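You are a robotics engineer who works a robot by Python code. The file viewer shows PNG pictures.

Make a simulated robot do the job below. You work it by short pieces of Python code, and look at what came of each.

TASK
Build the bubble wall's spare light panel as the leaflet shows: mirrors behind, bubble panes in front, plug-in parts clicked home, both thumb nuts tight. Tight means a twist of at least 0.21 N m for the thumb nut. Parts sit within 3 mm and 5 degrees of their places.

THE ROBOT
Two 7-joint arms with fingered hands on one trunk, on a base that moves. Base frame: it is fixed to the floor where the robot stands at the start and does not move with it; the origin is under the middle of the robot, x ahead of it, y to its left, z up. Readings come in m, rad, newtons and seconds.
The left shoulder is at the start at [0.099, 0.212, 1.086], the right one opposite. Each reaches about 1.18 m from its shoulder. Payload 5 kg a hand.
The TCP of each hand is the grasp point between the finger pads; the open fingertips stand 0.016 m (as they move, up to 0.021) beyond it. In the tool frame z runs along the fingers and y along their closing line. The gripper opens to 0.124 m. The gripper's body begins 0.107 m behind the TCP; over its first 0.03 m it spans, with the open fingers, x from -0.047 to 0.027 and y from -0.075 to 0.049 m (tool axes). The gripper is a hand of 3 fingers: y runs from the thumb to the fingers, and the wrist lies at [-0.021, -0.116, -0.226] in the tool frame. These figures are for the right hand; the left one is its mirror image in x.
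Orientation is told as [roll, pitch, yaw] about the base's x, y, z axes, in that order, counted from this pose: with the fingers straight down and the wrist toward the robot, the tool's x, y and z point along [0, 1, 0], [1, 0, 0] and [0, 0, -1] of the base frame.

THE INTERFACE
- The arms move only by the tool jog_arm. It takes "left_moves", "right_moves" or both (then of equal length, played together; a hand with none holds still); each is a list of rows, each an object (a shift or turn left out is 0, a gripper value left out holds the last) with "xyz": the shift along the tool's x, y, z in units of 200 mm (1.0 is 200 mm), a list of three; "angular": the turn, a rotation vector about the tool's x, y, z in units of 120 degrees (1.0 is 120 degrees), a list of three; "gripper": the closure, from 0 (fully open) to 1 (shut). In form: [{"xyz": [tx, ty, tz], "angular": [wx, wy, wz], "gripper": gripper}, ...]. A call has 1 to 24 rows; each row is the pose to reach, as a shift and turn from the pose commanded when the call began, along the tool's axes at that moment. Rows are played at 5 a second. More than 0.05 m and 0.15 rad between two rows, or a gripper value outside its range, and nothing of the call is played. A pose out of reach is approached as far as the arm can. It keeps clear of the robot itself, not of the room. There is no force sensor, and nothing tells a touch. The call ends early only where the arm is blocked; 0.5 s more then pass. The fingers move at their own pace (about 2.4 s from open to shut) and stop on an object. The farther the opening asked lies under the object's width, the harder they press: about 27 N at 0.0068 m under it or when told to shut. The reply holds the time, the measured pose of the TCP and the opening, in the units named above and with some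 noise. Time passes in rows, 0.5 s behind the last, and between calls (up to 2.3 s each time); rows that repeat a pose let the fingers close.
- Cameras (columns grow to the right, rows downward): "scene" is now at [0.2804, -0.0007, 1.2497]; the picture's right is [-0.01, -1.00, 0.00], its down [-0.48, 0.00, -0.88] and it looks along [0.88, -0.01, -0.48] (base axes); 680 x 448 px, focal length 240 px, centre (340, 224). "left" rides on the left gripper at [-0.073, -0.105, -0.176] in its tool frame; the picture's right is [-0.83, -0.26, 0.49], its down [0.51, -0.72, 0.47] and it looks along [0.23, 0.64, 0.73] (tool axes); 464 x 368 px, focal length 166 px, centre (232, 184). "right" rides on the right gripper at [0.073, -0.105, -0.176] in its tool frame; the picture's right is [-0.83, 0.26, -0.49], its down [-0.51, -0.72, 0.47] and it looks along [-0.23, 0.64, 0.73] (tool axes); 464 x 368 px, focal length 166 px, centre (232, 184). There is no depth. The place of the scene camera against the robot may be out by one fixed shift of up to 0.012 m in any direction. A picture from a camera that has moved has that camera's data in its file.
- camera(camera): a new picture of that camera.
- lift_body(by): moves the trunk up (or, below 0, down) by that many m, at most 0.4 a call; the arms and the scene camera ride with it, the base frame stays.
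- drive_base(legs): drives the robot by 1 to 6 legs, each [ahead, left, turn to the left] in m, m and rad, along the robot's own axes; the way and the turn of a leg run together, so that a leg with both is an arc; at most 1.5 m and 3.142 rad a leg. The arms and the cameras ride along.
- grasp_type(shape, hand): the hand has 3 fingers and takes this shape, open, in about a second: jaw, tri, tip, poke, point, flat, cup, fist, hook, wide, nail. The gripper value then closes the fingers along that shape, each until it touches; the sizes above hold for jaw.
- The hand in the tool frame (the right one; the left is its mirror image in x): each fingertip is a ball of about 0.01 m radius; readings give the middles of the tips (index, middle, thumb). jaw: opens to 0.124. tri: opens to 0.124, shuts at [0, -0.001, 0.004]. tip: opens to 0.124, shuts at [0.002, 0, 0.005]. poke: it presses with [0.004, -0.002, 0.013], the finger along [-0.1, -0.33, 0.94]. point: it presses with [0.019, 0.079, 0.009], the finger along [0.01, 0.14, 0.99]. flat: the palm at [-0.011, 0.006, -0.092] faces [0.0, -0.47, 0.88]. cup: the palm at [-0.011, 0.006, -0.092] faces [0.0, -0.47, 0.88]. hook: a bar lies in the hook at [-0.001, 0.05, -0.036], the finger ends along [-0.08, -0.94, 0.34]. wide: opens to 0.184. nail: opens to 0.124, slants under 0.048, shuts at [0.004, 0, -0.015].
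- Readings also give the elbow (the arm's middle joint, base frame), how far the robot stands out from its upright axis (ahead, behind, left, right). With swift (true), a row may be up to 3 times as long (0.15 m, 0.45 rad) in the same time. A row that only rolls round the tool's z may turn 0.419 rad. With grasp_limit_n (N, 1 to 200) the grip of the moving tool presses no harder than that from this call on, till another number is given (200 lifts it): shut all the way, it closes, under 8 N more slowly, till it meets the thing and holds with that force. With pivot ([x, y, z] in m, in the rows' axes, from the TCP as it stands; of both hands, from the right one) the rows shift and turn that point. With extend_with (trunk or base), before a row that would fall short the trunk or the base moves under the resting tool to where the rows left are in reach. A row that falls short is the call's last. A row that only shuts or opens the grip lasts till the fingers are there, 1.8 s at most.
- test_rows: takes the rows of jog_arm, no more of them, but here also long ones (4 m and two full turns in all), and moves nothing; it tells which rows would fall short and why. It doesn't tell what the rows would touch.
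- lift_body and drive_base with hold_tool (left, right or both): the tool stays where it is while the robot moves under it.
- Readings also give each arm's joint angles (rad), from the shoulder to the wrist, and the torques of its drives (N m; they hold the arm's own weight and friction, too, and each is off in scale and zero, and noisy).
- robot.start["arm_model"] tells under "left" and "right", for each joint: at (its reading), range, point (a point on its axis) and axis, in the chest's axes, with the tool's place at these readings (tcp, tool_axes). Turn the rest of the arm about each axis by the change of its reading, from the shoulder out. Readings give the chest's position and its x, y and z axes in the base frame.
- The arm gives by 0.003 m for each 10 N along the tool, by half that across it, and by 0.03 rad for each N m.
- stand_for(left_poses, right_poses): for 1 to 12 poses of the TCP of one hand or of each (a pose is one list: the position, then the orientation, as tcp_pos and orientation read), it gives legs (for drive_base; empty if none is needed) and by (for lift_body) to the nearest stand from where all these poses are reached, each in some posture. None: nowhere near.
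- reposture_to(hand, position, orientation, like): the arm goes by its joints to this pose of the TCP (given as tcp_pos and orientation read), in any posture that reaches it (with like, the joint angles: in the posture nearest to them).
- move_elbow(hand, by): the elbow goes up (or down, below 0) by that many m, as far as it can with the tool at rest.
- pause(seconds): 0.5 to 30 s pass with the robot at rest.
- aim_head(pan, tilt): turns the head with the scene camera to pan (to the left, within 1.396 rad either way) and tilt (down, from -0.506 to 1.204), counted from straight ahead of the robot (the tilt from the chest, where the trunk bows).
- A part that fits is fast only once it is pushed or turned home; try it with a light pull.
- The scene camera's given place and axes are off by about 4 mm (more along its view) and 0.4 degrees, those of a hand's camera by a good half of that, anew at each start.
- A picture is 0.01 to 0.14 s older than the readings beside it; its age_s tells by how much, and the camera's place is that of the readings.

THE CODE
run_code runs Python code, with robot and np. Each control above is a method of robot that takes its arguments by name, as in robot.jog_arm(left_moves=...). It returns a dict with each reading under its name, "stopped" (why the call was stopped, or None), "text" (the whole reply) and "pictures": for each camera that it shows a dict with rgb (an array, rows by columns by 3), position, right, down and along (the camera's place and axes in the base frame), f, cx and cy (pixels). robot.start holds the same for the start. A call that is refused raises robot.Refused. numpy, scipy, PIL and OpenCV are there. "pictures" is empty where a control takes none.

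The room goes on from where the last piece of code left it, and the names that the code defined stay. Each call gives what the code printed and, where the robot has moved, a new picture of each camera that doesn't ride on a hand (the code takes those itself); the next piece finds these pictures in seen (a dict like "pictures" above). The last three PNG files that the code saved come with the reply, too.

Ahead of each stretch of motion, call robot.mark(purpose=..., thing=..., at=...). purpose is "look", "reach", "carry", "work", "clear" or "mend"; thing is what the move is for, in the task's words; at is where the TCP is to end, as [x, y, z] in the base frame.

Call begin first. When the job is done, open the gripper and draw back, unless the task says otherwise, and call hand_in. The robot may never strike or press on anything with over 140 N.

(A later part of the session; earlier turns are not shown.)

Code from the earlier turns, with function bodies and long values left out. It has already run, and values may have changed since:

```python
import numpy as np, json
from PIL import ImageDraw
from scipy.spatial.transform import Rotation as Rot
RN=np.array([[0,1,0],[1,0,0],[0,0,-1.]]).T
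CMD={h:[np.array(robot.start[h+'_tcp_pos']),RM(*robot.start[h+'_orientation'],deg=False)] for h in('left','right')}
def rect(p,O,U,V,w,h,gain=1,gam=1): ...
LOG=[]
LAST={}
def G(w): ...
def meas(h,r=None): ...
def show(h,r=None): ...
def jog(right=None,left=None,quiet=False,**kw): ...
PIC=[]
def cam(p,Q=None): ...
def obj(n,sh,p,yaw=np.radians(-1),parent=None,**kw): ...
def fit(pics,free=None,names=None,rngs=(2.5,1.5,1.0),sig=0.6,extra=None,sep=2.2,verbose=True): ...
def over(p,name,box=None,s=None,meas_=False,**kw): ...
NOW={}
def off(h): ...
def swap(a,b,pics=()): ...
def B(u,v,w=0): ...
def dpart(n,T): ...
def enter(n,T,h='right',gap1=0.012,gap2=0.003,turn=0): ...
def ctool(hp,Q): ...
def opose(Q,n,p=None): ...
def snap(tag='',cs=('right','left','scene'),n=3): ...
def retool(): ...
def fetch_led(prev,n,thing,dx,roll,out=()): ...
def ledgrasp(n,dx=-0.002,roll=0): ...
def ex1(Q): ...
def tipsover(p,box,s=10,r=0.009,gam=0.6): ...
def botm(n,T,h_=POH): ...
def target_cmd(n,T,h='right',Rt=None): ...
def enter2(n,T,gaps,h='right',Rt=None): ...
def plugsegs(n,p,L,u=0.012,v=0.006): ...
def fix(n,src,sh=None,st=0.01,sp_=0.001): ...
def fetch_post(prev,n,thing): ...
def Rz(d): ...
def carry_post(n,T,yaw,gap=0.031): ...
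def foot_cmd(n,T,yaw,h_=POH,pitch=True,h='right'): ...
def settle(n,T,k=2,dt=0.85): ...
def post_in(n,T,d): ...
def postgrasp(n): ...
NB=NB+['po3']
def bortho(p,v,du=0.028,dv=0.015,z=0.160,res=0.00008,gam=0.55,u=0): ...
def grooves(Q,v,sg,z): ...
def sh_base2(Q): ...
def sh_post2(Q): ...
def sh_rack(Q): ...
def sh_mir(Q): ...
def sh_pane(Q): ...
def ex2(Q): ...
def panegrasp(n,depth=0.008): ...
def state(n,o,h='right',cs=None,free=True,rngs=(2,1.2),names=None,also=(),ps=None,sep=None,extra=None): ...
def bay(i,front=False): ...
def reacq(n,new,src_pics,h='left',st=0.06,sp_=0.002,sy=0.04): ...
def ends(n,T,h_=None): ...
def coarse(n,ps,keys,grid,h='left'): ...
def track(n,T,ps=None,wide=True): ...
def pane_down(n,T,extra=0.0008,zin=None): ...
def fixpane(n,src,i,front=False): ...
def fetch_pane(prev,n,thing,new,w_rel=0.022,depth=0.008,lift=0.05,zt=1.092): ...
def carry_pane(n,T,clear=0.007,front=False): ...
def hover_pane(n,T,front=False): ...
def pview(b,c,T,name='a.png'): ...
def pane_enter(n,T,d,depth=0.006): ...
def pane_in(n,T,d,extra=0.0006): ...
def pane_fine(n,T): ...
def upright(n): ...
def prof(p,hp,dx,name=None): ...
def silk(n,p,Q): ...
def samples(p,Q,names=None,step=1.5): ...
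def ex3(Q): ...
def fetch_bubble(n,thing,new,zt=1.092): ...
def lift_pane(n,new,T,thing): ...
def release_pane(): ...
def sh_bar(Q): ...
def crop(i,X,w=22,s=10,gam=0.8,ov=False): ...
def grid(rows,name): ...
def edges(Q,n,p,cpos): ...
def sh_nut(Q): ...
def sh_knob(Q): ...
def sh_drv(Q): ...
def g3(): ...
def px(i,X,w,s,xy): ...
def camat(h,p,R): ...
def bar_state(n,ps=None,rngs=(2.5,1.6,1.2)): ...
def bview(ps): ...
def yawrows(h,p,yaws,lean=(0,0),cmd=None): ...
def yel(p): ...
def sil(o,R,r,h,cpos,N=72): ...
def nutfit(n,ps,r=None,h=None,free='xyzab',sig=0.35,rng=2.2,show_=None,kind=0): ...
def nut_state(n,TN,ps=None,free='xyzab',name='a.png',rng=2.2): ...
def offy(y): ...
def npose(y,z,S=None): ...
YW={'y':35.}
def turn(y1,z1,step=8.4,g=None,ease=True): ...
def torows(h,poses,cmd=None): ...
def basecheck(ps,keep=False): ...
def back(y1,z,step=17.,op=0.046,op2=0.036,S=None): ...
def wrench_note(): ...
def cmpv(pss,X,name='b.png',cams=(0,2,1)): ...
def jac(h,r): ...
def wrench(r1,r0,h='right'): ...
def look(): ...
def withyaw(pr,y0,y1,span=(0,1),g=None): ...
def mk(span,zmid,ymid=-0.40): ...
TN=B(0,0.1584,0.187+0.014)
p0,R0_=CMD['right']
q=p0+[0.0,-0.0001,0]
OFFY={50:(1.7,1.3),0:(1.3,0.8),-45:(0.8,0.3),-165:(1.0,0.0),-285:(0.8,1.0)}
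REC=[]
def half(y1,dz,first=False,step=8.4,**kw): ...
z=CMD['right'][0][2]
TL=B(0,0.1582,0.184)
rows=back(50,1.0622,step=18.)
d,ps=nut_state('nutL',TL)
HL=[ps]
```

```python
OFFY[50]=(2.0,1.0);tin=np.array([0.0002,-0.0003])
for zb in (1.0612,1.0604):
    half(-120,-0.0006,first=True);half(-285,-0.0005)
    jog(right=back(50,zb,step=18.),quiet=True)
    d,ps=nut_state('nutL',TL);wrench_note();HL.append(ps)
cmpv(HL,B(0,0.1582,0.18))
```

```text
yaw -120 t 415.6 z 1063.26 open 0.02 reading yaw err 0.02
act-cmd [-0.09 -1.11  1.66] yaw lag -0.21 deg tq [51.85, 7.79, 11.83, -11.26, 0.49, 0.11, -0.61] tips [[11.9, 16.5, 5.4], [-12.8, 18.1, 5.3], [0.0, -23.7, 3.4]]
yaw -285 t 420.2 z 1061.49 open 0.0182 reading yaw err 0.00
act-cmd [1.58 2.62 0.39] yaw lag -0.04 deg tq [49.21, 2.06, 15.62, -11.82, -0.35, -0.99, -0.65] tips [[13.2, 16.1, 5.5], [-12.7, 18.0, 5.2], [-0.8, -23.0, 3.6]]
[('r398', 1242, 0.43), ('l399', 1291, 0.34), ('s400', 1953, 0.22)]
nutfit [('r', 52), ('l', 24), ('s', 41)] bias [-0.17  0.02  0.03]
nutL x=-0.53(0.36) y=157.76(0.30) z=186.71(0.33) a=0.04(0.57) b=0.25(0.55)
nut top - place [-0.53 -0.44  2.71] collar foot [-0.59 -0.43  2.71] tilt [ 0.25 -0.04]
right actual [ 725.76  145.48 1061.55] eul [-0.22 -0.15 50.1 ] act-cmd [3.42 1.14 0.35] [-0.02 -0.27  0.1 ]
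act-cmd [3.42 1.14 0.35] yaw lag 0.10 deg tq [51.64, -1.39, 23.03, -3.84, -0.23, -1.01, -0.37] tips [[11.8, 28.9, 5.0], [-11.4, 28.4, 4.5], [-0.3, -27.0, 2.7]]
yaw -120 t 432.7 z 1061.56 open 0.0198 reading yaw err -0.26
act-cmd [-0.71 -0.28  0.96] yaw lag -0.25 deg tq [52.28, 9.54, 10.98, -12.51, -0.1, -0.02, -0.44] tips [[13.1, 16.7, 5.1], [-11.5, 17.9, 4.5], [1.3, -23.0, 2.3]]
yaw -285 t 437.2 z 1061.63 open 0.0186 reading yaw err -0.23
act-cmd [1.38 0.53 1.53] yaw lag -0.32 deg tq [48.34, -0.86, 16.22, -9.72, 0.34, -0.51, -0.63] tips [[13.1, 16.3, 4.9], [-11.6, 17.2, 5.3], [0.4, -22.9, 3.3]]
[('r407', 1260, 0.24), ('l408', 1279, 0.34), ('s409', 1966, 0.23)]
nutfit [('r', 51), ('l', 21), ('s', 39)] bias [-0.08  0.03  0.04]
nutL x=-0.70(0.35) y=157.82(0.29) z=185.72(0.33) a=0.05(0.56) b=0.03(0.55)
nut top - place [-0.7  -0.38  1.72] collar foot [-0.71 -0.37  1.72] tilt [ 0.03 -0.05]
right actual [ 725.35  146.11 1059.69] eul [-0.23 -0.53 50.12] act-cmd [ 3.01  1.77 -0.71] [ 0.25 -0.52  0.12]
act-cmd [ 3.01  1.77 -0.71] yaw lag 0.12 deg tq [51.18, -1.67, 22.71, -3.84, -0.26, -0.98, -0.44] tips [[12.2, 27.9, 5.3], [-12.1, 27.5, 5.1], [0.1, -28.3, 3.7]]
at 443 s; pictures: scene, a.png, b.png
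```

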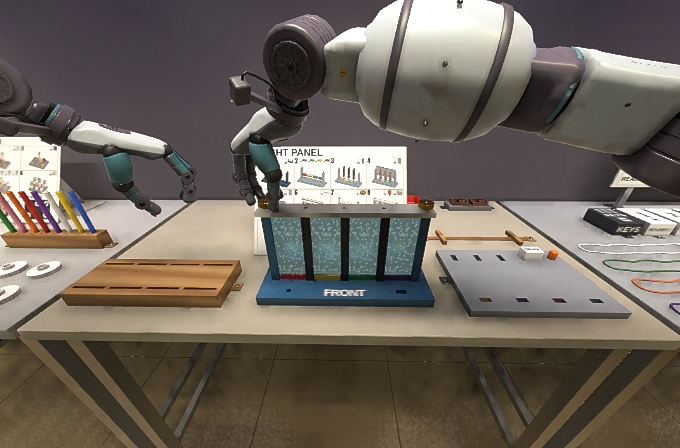

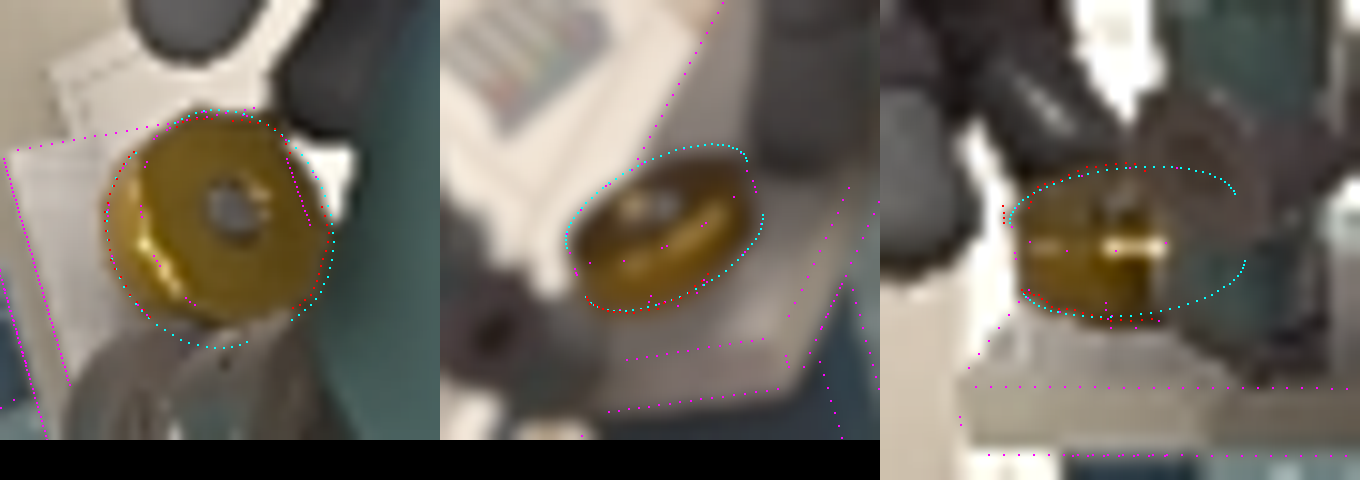

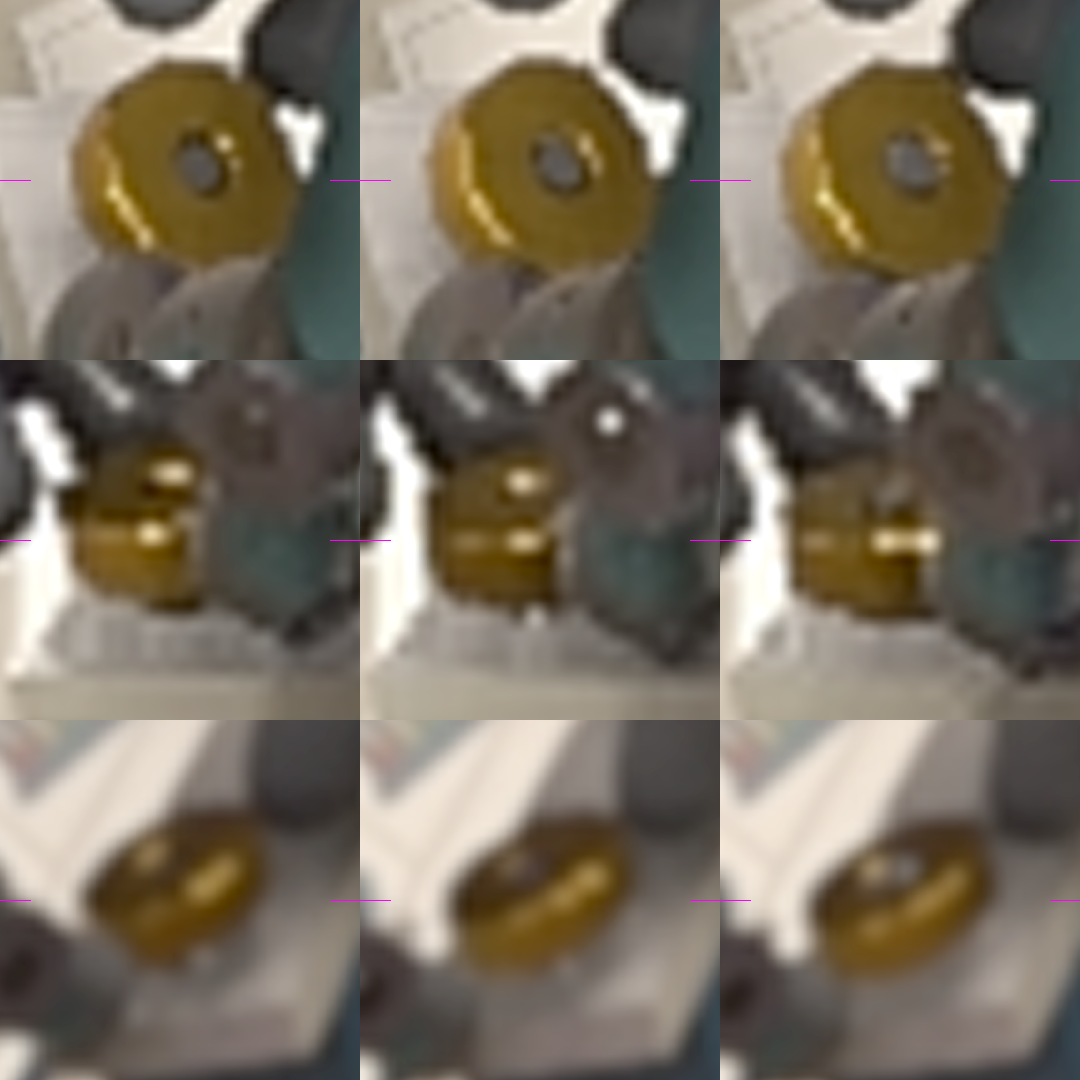

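```python
OFFY={50:(2.6,1.3),0:(1.6,0.8),-45:(0.6,0.2),-120:(-0.1,-0.2),-165:(0.6,0.0),-285:(1.2,1.2)}
half(-120,-0.0005,first=True);half(-285,-0.0004)
jog(right=back(50,1.0597,step=18.),quiet=True)
d,ps=nut_state('nutL',TL);wrench_note();HL.append(ps);r_50=LAST['r']
cmpv(HL[1:],B(0,0.1582,0.18))
```

```text
yaw -120 t 449.6 z 1061.21 open 0.0203 reading yaw err -0.26
act-cmd [-0.26 -0.77  1.31] yaw lag -0.38 deg tq [52.49, 8.16, 10.96, -11.23, 0.39, 0.4, -0.59] tips [[11.5, 17.4, 5.2], [-12.1, 18.6, 5.0], [0.2, -21.9, 2.8]]
yaw -285 t 454.2 z 1060.78 open 0.0193 reading yaw err 0.00
act-cmd [0.95 2.37 1.28] yaw lag -0.01 deg tq [48.97, 0.24, 17.59, -9.7, 0.29, -0.57, -0.39] tips [[11.7, 15.5, 5.4], [-13.0, 17.3, 4.6], [-1.0, -23.1, 3.5]]
[('r416', 1249, 0.29), ('l417', 1275, 0.36), ('s418', 1965, 0.23)]
nutfit [('r', 45), ('l', 35), ('s', 39)] bias [ 0.01 -0.2   0.05]
nutL x=0.33(0.34) y=158.45(0.29) z=184.20(0.28) a=0.24(0.55) b=-0.09(0.55)
nut top - place [0.33 0.25 0.2 ] collar foot [0.35 0.31 0.2 ] tilt [-0.1  -0.24]
right actual [ 725.29  144.93 1059.27] eul [-0.22 -0.19 49.9 ] act-cmd [ 3.55  0.89 -0.43] [ 0.01 -0.29 -0.1 ]
act-cmd [ 3.55  0.89 -0.43] yaw lag -0.10 deg tq [51.68, -2.57, 22.89, -3.76, -0.2, -0.99, -0.44] tips [[11.6, 26.2, 4.9], [-12.0, 28.2, 5.0], [0.3, -28.1, 3.7]]
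at 460 s; pictures: scene, a.png, b.png
```

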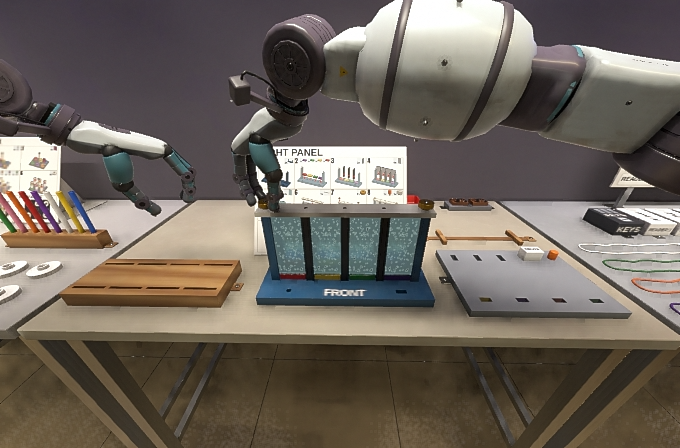

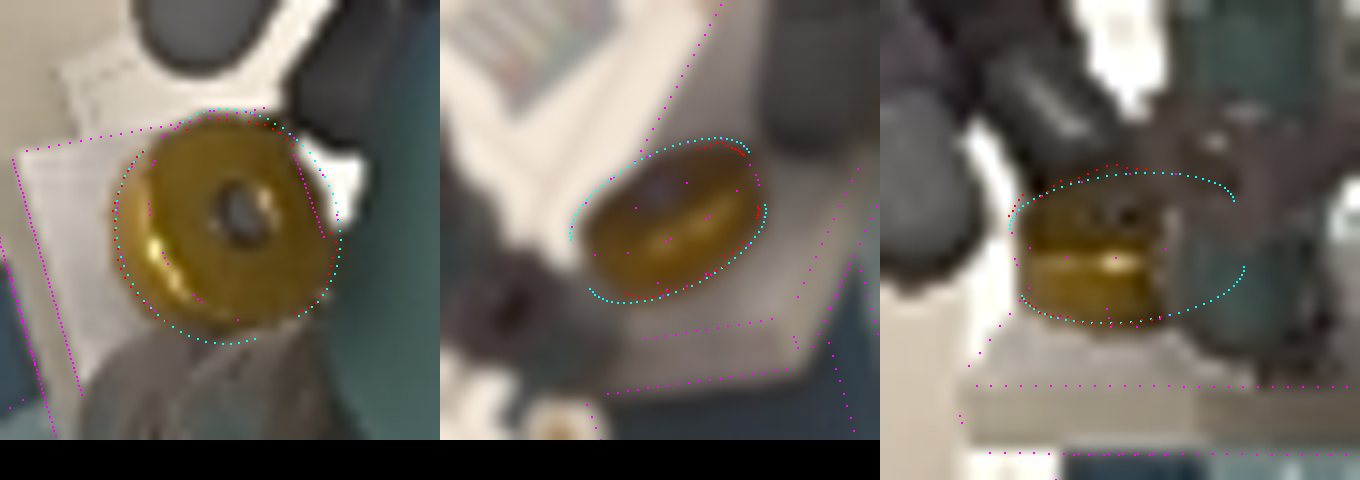

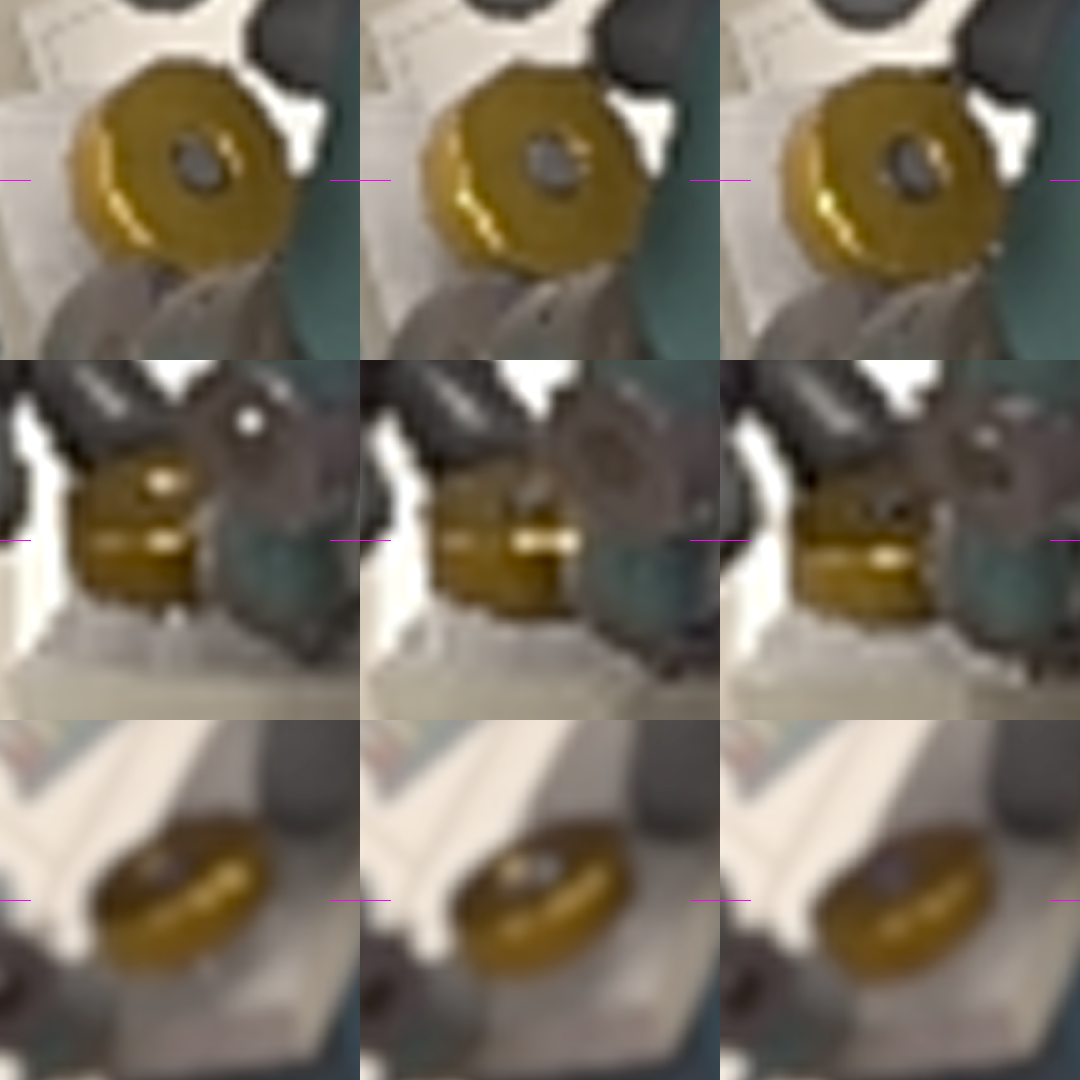

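```python
def chain(h,r):
    m=robot.start['arm_model'][h];q=np.array(r[h+'_joint angles'])-np.array(m['at']);P=np.array(m['point']).copy();A=np.array(m['axis']);A=A/np.linalg.norm(A,axis=1)[:,None];Rs=[];Rc=np.eye(3)
    for i in range(7):
        R=Rot.from_rotvec(A[i]*q[i]).as_matrix();P[i+1:]=(P[i+1:]-P[i])@R.T+P[i];A[i+1:]=A[i+1:]@R.T;Rc=R@Rc;Rs.append(Rc)
    C=np.array(r['chest axes']).T;return P@C.T,A@C.T,[C@R for R in Rs]
def gfeat(h,r,i):
    P,A,Rs=chain(h,r);up=np.array([0,0,1.]);w=np.cross(up,A[i]);f=[1.]
    for j in range(i,7): f+=list(Rs[j].T@w)
    return np.array(f)
RS=[r for r,_ in LOG]
print(len(RS))
GM={}
for i in range(7):
    X=np.array([gfeat('right',r,i) for r in RS]);y=np.array([r['right_joint torques'][i] for r in RS]);w=np.ones(len(y))
    mov=np.array([1.0 if k==0 or abs(np.array(RS[k]['right_joint angles'])-RS[k-1]['right_joint angles']).max()>0.01 else 0.1 for k in range(len(RS))])
    nut=np.array([296<r['time']<460 and r['right_opening']<0.03 and not 383<r['time']<392 for r in RS]);mov=mov*np.where(nut,0.05,1)
    for it in range(20):
        W=w*mov;b=np.linalg.solve(X.T@(X*W[:,None])+1e-4*np.eye(X.shape[1]),X.T@(W*y));e=y-X@b;s=np.median(abs(e[~nut]))*1.48;w=1/(1+(e/(2*s))**2)
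    GM[i]=b;print(i+1,'sd',round(s,3),b.round(2) if i>3 else '')
def load(r,h='right'):
    J,_=jac(h,r);dt=np.array([r[h+'_joint torques'][i]-gfeat(h,r,i)@GM[i] for i in range(7)]);s=np.array([2,2,1.6,1.2,0.13,0.13,0.05])
    pr=np.array([15,15,15,0.06,0.06,2]);Hs=(J/s[:,None]).T@(J/s[:,None])+np.diag(1/pr**2);w=np.linalg.solve(Hs,(J/s[:,None]).T@(dt/s));return w,dt
for r in RS:
    if r['time']>296: w,dt=load(r);print(r['time'],'yaw %4.0f'%np.degrees(r['right_orientation'][2]),'open',r['right_opening'],'F',w[:3].round(1),'twist %.2f'%-w[5],dt[4:].round(2),'thumb x %.1f'%(r['right_fingertips'][2][0]*1000))
```

```text
175
1 sd 0.662 
2 sd 0.513 
3 sd 0.57 
4 sd 0.467 
5 sd 0.091 [ 0.16  3.48  1.22 -0.01 -2.18  1.52  2.04 -1.69 -0.36  3.65]
6 sd 0.092 [3.95 1.12 3.58 3.59 0.31 0.13 0.91]
7 sd 0.06 [ 1.14  0.06 -2.7   0.21]
296.3 yaw   35 open 0.0208 F [-1.4  2.1 -0.6] twist 0.05 [ 0.58 -0.16  0.14] thumb x 0.3
297.0 yaw   35 open 0.0212 F [-1.3  3.  -0.8] twist 0.01 [ 0.72 -0.35  0.15] thumb x 0.3
298.0 yaw   35 open 0.0207 F [-3.5  3.2 -0.2] twist 0.01 [ 1.18 -0.22  0.19] thumb x -0.7
300.9 yaw  -45 open 0.0201 F [ 0.2 -0.5 -7.4] twist 0.02 [ 0.74 -0.02 -0.08] thumb x 2.5
304.6 yaw -165 open 0.0202 F [-0.1  0.8 -2.5] twist -0.20 [ 0.02 -0.35 -0.22] thumb x 1.2
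307.9 yaw   80 open 0.0187 F [ 0.6  4.6 -4.2] twist -0.09 [ 0.3  -0.47 -0.03] thumb x -1.5
312.9 yaw   35 open 0.0364 F [0.1 0.3 0.5] twist 0.03 [ 0.01 -0.12  0.04] thumb x 0.8
318.6 yaw -152 open 0.0194 F [0.3 2.3 1.3] twist -0.27 [ 0.32 -0.21 -0.3 ] thumb x -0.2
322.2 yaw   80 open 0.0188 F [ 3.4 -1.3  0.7] twist -0.03 [-0.77 -0.47 -0.18] thumb x 0.8
327.2 yaw   35 open 0.0382 F [0.1 0.2 0.4] twist 0.09 [-0.03 -0.07  0.08] thumb x -0.4
332.8 yaw -140 open 0.0222 F [0.2 1.1 1.2] twist -0.43 [ 0.05 -0.04 -0.37] thumb x 0.2
336.8 yaw   80 open 0.0216 F [4.7 1.  0.7] twist -0.10 [-0.58 -1.04 -0.23] thumb x -0.1
342.7 yaw   35 open 0.0381 F [-0.2 -0.1  0.7] twist -0.04 [ 0.02 -0.05 -0.02] thumb x -0.3
348.4 yaw -140 open 0.0208 F [-1.1  0.4  0.2] twist -0.28 [ 0.21  0.14 -0.25] thumb x -0.2
352.3 yaw   80 open 0.0205 F [3.2 0.9 2. ] twist -0.11 [-0.25 -0.84 -0.16] thumb x 0.2
358.4 yaw   35 open 0.0358 F [-0.3  0.5 -0.5] twist -0.07 [ 0.16 -0.01 -0.03] thumb x 0.3
361.7 yaw  -45 open 0.0217 F [-2.4 -0.9 -2.3] twist -0.03 [ 0.67  0.4  -0.17] thumb x -0.6
364.8 yaw -140 open 0.0217 F [0.9 1.6 1.1] twist -0.17 [ 0.08 -0.27 -0.18] thumb x -0.2
368.9 yaw   80 open 0.0199 F [ 0.8  4.  -0.2] twist 0.19 [ 0.44 -0.82  0.21] thumb x -3.2
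370.6 yaw   62 open 0.0184 F [0.4 2.7 2.2] twist 0.21 [ 0.42 -0.76  0.28] thumb x -4.3
372.0 yaw   62 open 0.0364 F [ 0.   0.4 -0. ] twist -0.08 [ 0.06 -0.06 -0.05] thumb x -0.5
376.5 yaw   62 open 0.0189 F [-0.7  2.3  0.3] twist 0.23 [ 0.47 -0.32  0.29] thumb x -7.5
378.1 yaw   62 open 0.0375 F [-0.3 -0.7 -0.1] twist -0.01 [-0.04  0.19 -0.02] thumb x -0.6
383.4 yaw  -80 open 0.0468 F [ 0.5 -1.4 -0. ] twist -0.16 [-0.35  0.02 -0.1 ] thumb x -0.4
385.4 yaw  -80 open 0.0273 F [-0.3  0.  -0.4] twist -0.04 [ 0.09  0.04 -0.05] thumb x 1.1
390.7 yaw   50 open 0.0233 F [0.7 0.2 0.4] twist 0.04 [-0.17 -0.1   0.03] thumb x 1.1
391.3 yaw   50 open 0.0235 F [ 0.6 -0.2  0.8] twist -0.04 [-0.19 -0.09 -0.04] thumb x 1.1
392.4 yaw   50 open 0.0235 F [0.6 0.2 0.2] twist -0.04 [-0.16 -0.1  -0.03] thumb x 1.1
393.8 yaw   50 open 0.0235 F [ 1.6  1.7 -2.3] twist -0.01 [-0.19 -0.18 -0.  ] thumb x 1.0
398.9 yaw -120 open 0.0221 F [-0.9 -5.1 -5.5] twist -0.23 [-0.39  0.39 -0.09] thumb x 1.4
403.5 yaw   75 open 0.0223 F [ 0.8  3.4 -1.3] twist 0.01 [ 0.18 -0.6   0.06] thumb x -0.6
409.5 yaw   50 open 0.0365 F [ 0.  -0.   0.5] twist 0.01 [-0.04 -0.03  0.01] thumb x 0.9
415.6 yaw -120 open 0.02 F [ 1.3  1.3 -0.4] twist -0.16 [-0.11 -0.47 -0.13] thumb x 0.0
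420.2 yaw   75 open 0.0182 F [ 3.7 -2.5 -0.4] twist 0.06 [-0.83 -0.1  -0.17] thumb x -0.8
426.4 yaw   50 open 0.0389 F [-0.1  0.2  0.4] twist 0.12 [ 0.02 -0.07  0.11] thumb x -0.3
432.7 yaw -120 open 0.0198 F [3.9 0.6 0.7] twist -0.07 [-0.72 -0.61  0.04] thumb x 1.3
437.2 yaw   75 open 0.0186 F [-0.1 -0.9 -1.6] twist -0.12 [-0.13  0.37 -0.14] thumb x 0.4
443.4 yaw   50 open 0.0367 F [ 0.1  0.4 -0.2] twist 0.05 [-0.01 -0.06  0.05] thumb x 0.1
449.6 yaw -120 open 0.0203 F [1.1 0.1 0.1] twist -0.17 [-0.24 -0.19 -0.11] thumb x 0.2
454.2 yaw   75 open 0.0193 F [ 0.1 -1.8 -0.6] twist 0.19 [-0.18  0.33  0.09] thumb x -1.0
460.3 yaw   50 open 0.0361 F [-0.2  0.3  0.1] twist 0.03 [ 0.05 -0.05  0.04] thumb x 0.3
at 460 s; pictures: none, as the robot has not moved
```

```python
def twist(y1,first=False,step=7.,**kw):
    z=CMD['right'][0][2]
    jog(right=([npose(YW['y'],z)+(1.0,)] if first else [])+turn(y1,z,step=step),quiet=True,**kw);r=LAST['r'];ps=snap('nutL',('right','left','scene'))
    fit(ps,free=['pic%d'%p['id'] for p in ps],names=['bar','tray','rack','b1','b2','b3','b4']+NB,rngs=(2,1.2),sep=1.3,verbose=False);retool()
    w,dt=load(r);e=np.degrees(Rot.from_matrix(meas('right')[1]@CMD['right'][1].T).as_rotvec()[2])
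    print('yaw',y1,'twist %.2f'%-w[5],'F',w[:3].round(1),dt[4:].round(2),'lag %.2f / %.2f deg'%(np.degrees(Rot.from_matrix(off('right')[1]).as_rotvec()[2]),e),'off',np.round(off('right')[0]*1000,1),'tips',np.round(np.array(r['right_fingertips'])*1000,1).tolist());return -w[5],ps
tw,ps=twist(0,first=True,grasp_limit_n=200)
if tw<0.2: tw,ps=twist(-50)
```

```text
yaw 0 twist -0.08 F [ 5.  -0.3 -1.5] [-0.94  0.03 -0.01] lag -0.09 / -0.00 deg off [ 1.1  0.3 -0.3] tips [[13.1, 17.5, 5.1], [-12.9, 19.3, 3.8], [0.3, -21.1, 3.0]]
yaw -50 twist -0.05 F [ 3.5 -1.5  0.9] [-0.91  0.16  0.1 ] lag 0.05 / 0.10 deg off [0.1 0.3 0.3] tips [[13.1, 17.5, 5.1], [-12.9, 19.3, 3.8], [0.0, -20.2, 3.1]]
at 466 s; pictures: scene
```

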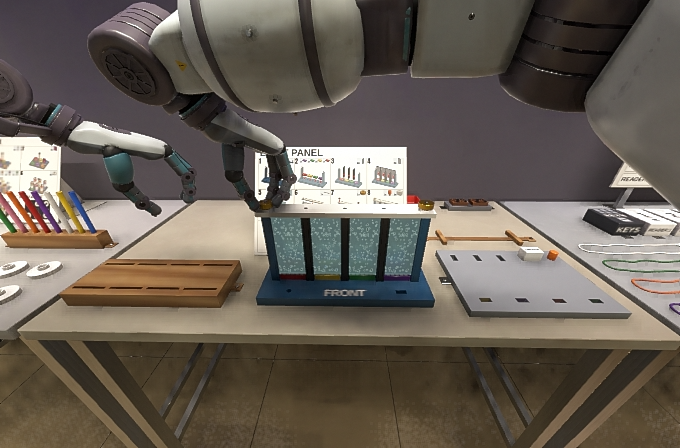

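```python
tw,ps=twist(-120)
if abs(LAST['r']['right_fingertips'][2][0])<0.002 and tw<0.05: tw,ps=twist(-165)
```

```text
yaw -120 twist -0.00 F [-0.5 -1.9 -0.2] [-0.15  0.38  0.05] lag -0.05 / -0.03 deg off [-0.5  1.1  0.7] tips [[13.3, 18.2, 5.4], [-12.9, 19.8, 3.7], [-1.6, -20.0, 3.1]]
yaw -165 twist 0.13 F [-0.6  3.7  0.7] [ 0.75 -0.53 -0.05] lag 0.30 / 0.33 deg off [ 2.1 -0.8  1.8] tips [[12.6, 16.3, 3.5], [-12.9, 19.8, 3.7], [0.9, -20.7, 2.7]]
at 470 s; pictures: scene
```

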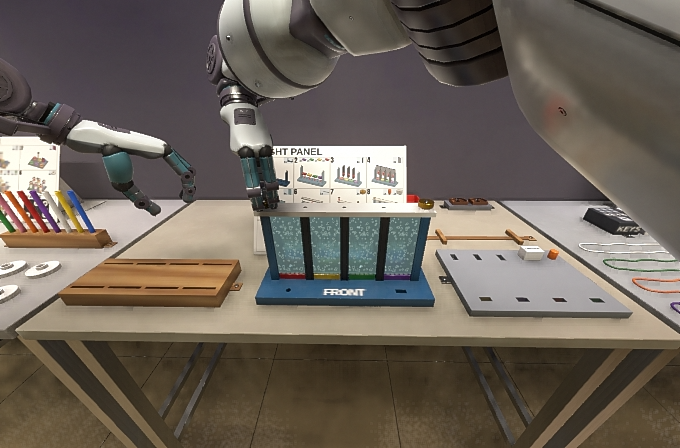

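```python
tw,ps=twist(-200)
```

```text
yaw -200 twist 0.23 F [0.9 7.4 1.2] [ 1.07 -1.66 -0.08] lag 0.56 / 0.60 deg off [ 1.2 -3.2  1.5] tips [[12.6, 14.5, 4.6], [-13.1, 21.6, 4.7], [1.6, -20.3, 2.8]]
at 472 s; pictures: scene
```

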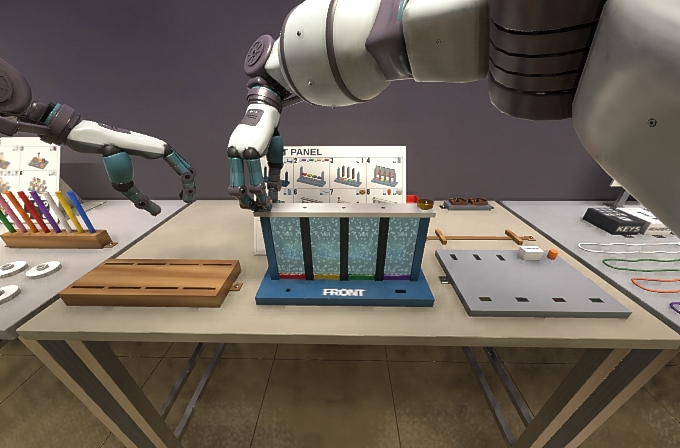

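```python
r_load=LAST['r'];lagl=np.degrees(Rot.from_matrix(off('right')[1]).as_rotvec()[2]);print(r_load['right_joint angles'])
p0,R0_=CMD['right'];robot.mark(purpose='clear',thing='thumb nut',at=(p0+[0,0,0.04]).tolist())
jog(right=[(p0,R0_,G(0.038))],quiet=True);ps=look();w,dt=load(LAST['r']);print('free: twist %.2f'%-w[5],w[:3].round(1),dt.round(2))
print(wrench(r_load,LAST['r'])[0],'spring-back %.2f deg'%(lagl-np.degrees(Rot.from_matrix(off('right')[1]).as_rotvec()[2])))
d,_=nut_state('nutL',TL,ps);basecheck(ps)
nutfit('nutR',[ps[2],ps[1]],free='xyz',show_='b.png')
```

```text
[2.686, 0.023, -2.018, 1.012, -0.333, 1.74, 1.227]
act-cmd [0.86 1.28 1.71] yaw lag 0.02 deg tq [56.24, 3.32, 15.13, -8.54, 0.94, 0.11, -0.52] tips [[12.6, 29.6, 5.0], [-12.6, 29.1, 4.6], [-0.2, -29.7, 4.0]]
free: twist -0.01 [ 3.3 -2.4 -1.6] [ 0.51  0.51 -0.18 -0.23 -1.16 -0.06 -0.04]
[-2.61 10.    2.73 -0.01 -0.   -0.23] spring-back 0.54 deg
[('r434', 1091, 0.68), ('l435', 1195, 0.35), ('s436', 1965, 0.22)]
nutfit [('r', 51), ('l', 25), ('s', 29)] bias [-0.1   0.   -0.09]
nutL x=-0.07(0.24) y=157.73(0.25) z=183.39(0.23) a=-0.19(0.55) b=-0.05(0.56)
nut top - place [-0.07 -0.47 -0.61] collar foot [-0.06 -0.51 -0.61] tilt [-0.05  0.19]
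right actual [ 724.52  146.33 1061.81] eul [ -0.23  -0.06 160.03] act-cmd [0.51 1.73 2.11] [ 0.23 -0.02  0.03]
base moved {'x': np.float64(0.06), 'y': np.float64(-0.16), 'z': np.float64(-0.23), 'a': np.float64(-0.0), 'b': np.float64(0.34), 'c': np.float64(0.03)} studs [ 719.53 -171.26 1062.07] [ 725.81  145.08 1062.06]
nutfit [('s', 58), ('l', 17)] bias [-0.07 -0.09]
nutR x=-0.96(0.73) y=-158.18(0.55) z=184.51(0.36) a=0.05(0.55) b=0.11(0.55)
at 473 s; pictures: scene, a.png, b.png
```

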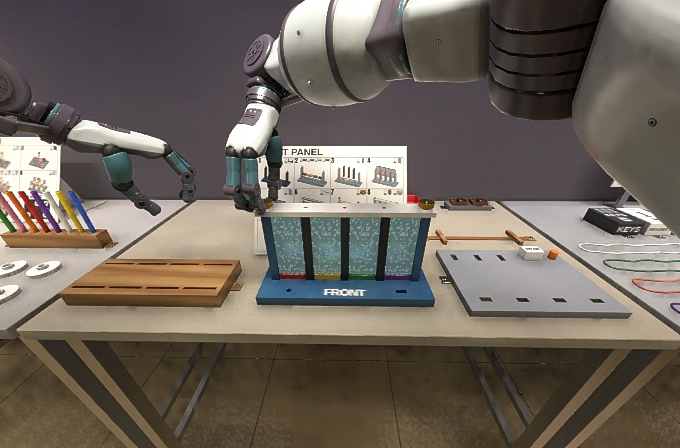

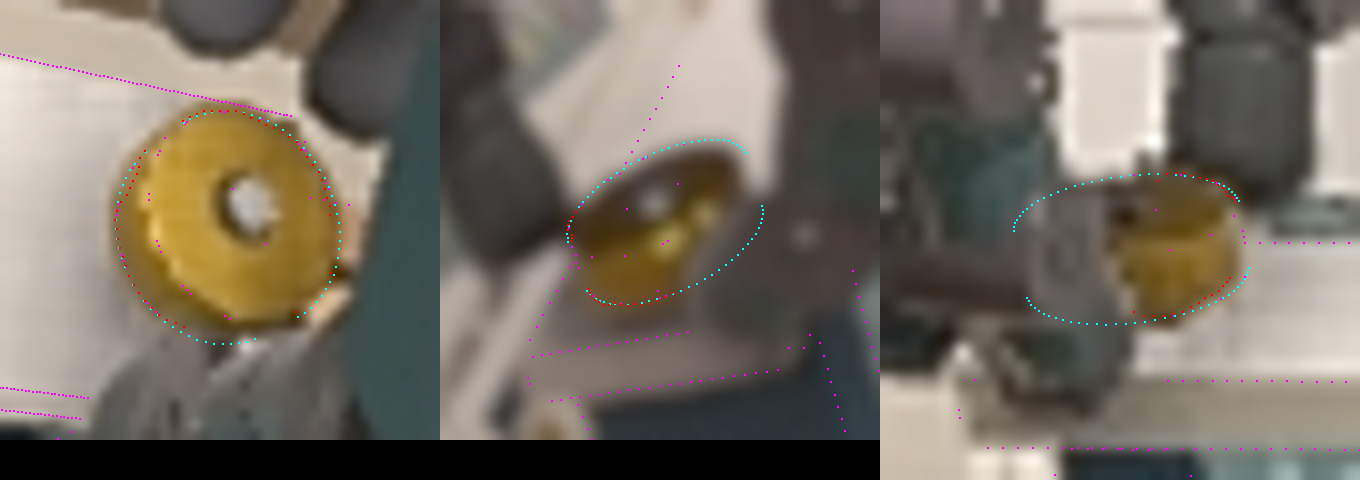

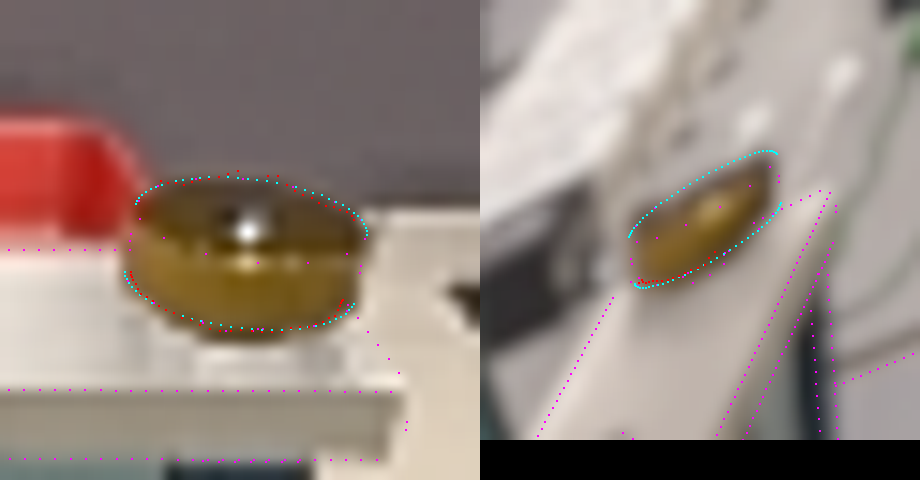

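```python
byid={p['id']:p for p in PIC}
def topview(p,C,ang,res=0.0001,half=0.019,gam=0.8):
    R=Rz(ang) if False else Rot.from_euler('z',ang,degrees=True).as_matrix();O=C+R@[half,half,0];U=R@[0,-2*half,0];V=R@[-2*half,0,0];n=int(2*half/res)
    return rect(cam(p),O,U,V,n,n,gam=gam)
def hyaw(p): R=p['tool']['right'][1]@RN.T;return np.degrees(np.arctan2(R[1,0],R[0,0]))
L=[p for p in PIC if p['cam']=='right' and p['id']>=389]
ims=[]
for p in L:
    t=p['r']['time'];zt=np.interp(t,[409,426,443,460,470],[0.187,0.1861,0.1852,0.1843,0.1838])
    im=topview(p,B(0,0.1582,zt),hyaw(p));ImageDraw.Draw(im).text((2,2),'%d yaw %.0f'%(p['id'],hyaw(p)),fill=(255,0,255));ims.append(im)
grid([ims[i:i+4] for i in range(0,16,4)],'a.png')
```

```text
at 473 s; pictures: a.png
```

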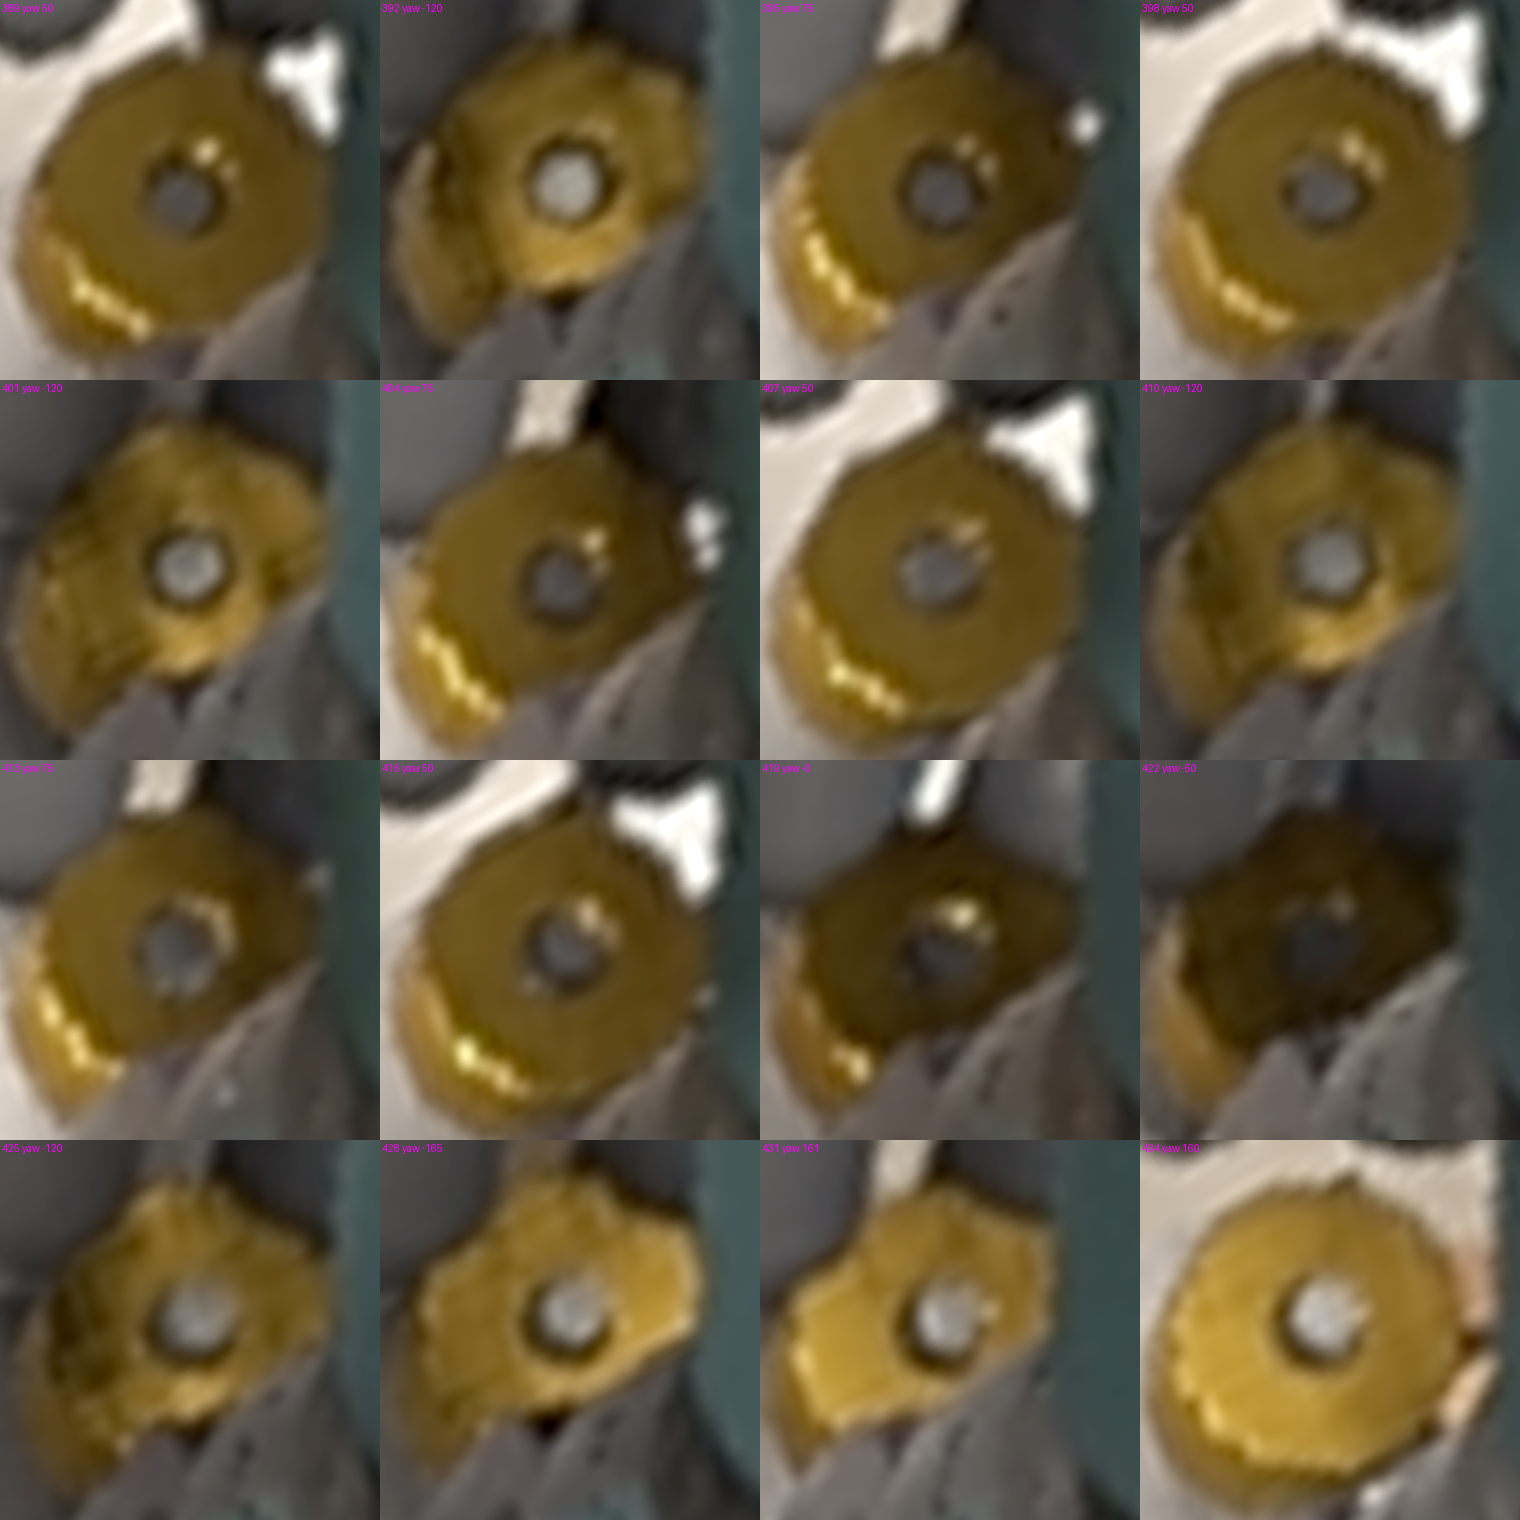

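```python
OFFY[-200]=(0.9,1.2);tin=np.array([0.0002,0.0004])
robot.mark(purpose='work',thing='thumb nut',at=[0.7247,0.1453,1.060])
def gauge(n=3):
    rs=[LAST['r']]+[robot.pause(seconds=0.5) for _ in range(n)];LAST['r']=rs[-1];W=np.array([load(r)[0] for r in rs]);D=np.array([load(r)[1] for r in rs])
    e=[np.degrees(Rot.from_matrix(meas('right',r)[1]@CMD['right'][1].T).as_rotvec()[2]) for r in rs]
    print('twist',(-W[:,5]).round(2),'mean %.3f'%-W[:,5].mean(),'F',W[:,:3].mean(0).round(1),'J5-7',D[:,4:].mean(0).round(2),'lag',np.round(e,2));return rs
tw,ps=twist(-250,first=True)
tw,ps=twist(-285)
rsL=gauge(3)
```

```text
yaw -250 twist 0.19 F [ 0.3 -0.5  0.4] [-0.06 -0.08  0.14] lag 0.64 / 0.64 deg off [1.8 2.5 1.5] tips [[13.5, 14.8, 4.6], [-13.5, 15.8, 4.1], [-6.2, -21.2, 3.5]]
yaw -285 twist 0.12 F [ 10.  -11.6  -2.9] [-2.89  0.8  -0.64] lag 0.17 / 0.29 deg off [-4.2  6.3  4.3] tips [[13.3, 8.3, 3.7], [-13.4, 15.3, 6.4], [15.2, -3.5, -1.8]]
twist [0.12 0.2  0.31 0.35] mean 0.244 F [  9.8 -11.7  -4.7] J5-7 [-2.95  1.   -0.56] lag [0.29 0.52 0.34 0.34]
at 480 s; pictures: scene
```

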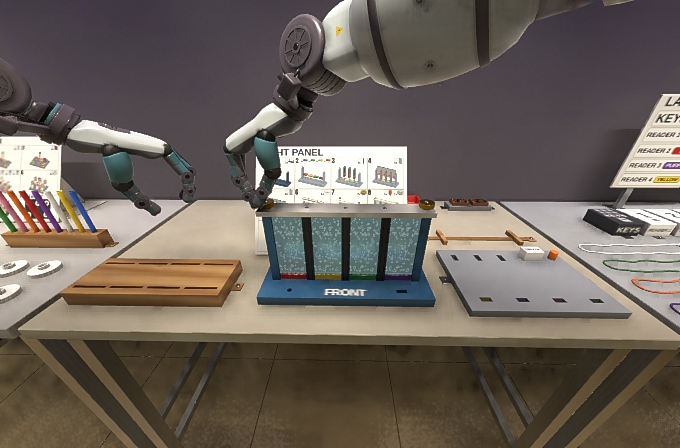

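```python
ps=snap('nutL slip',('right','left','scene'));fit(ps,free=['pic%d'%p['id'] for p in ps],names=['tray','rack'],rngs=(2,1.2),sep=1.3);show('right');basecheck(ps)
byid={p['id']:p for p in PIC}
cmpv([[byid[437],byid[438],byid[439]],ps],B(0,0.1582,0.18))
grid([[over(ps[0],None,(130,130,330,330),4,gam=0.7),over(ps[1],None,(240,40,380,200),5,gam=0.7)]],'a.png')
```

```text
[('r443', 152, 0.73), ('l444', 474, 0.28), ('s445', 829, 0.16)]
R t=479.6 pos [ 720.4  149.3 1064.7] err [-3.4  5.5  5. ] rot err [0.38 0.31 0.34] open 0.0032 tips [[11.8, 8.2, 5.6], [-10.4, 15.4, 7.0], [15.7, -3.0, -1.7]] 
base moved {'x': np.float64(-0.04), 'y': np.float64(-0.14), 'z': np.float64(-0.17), 'a': np.float64(0.05), 'b': np.float64(0.37), 'c': np.float64(0.05)} studs [ 719.55 -171.43 1061.97] [ 725.72  144.91 1062.27]
at 480 s; pictures: b.png, a.png
```

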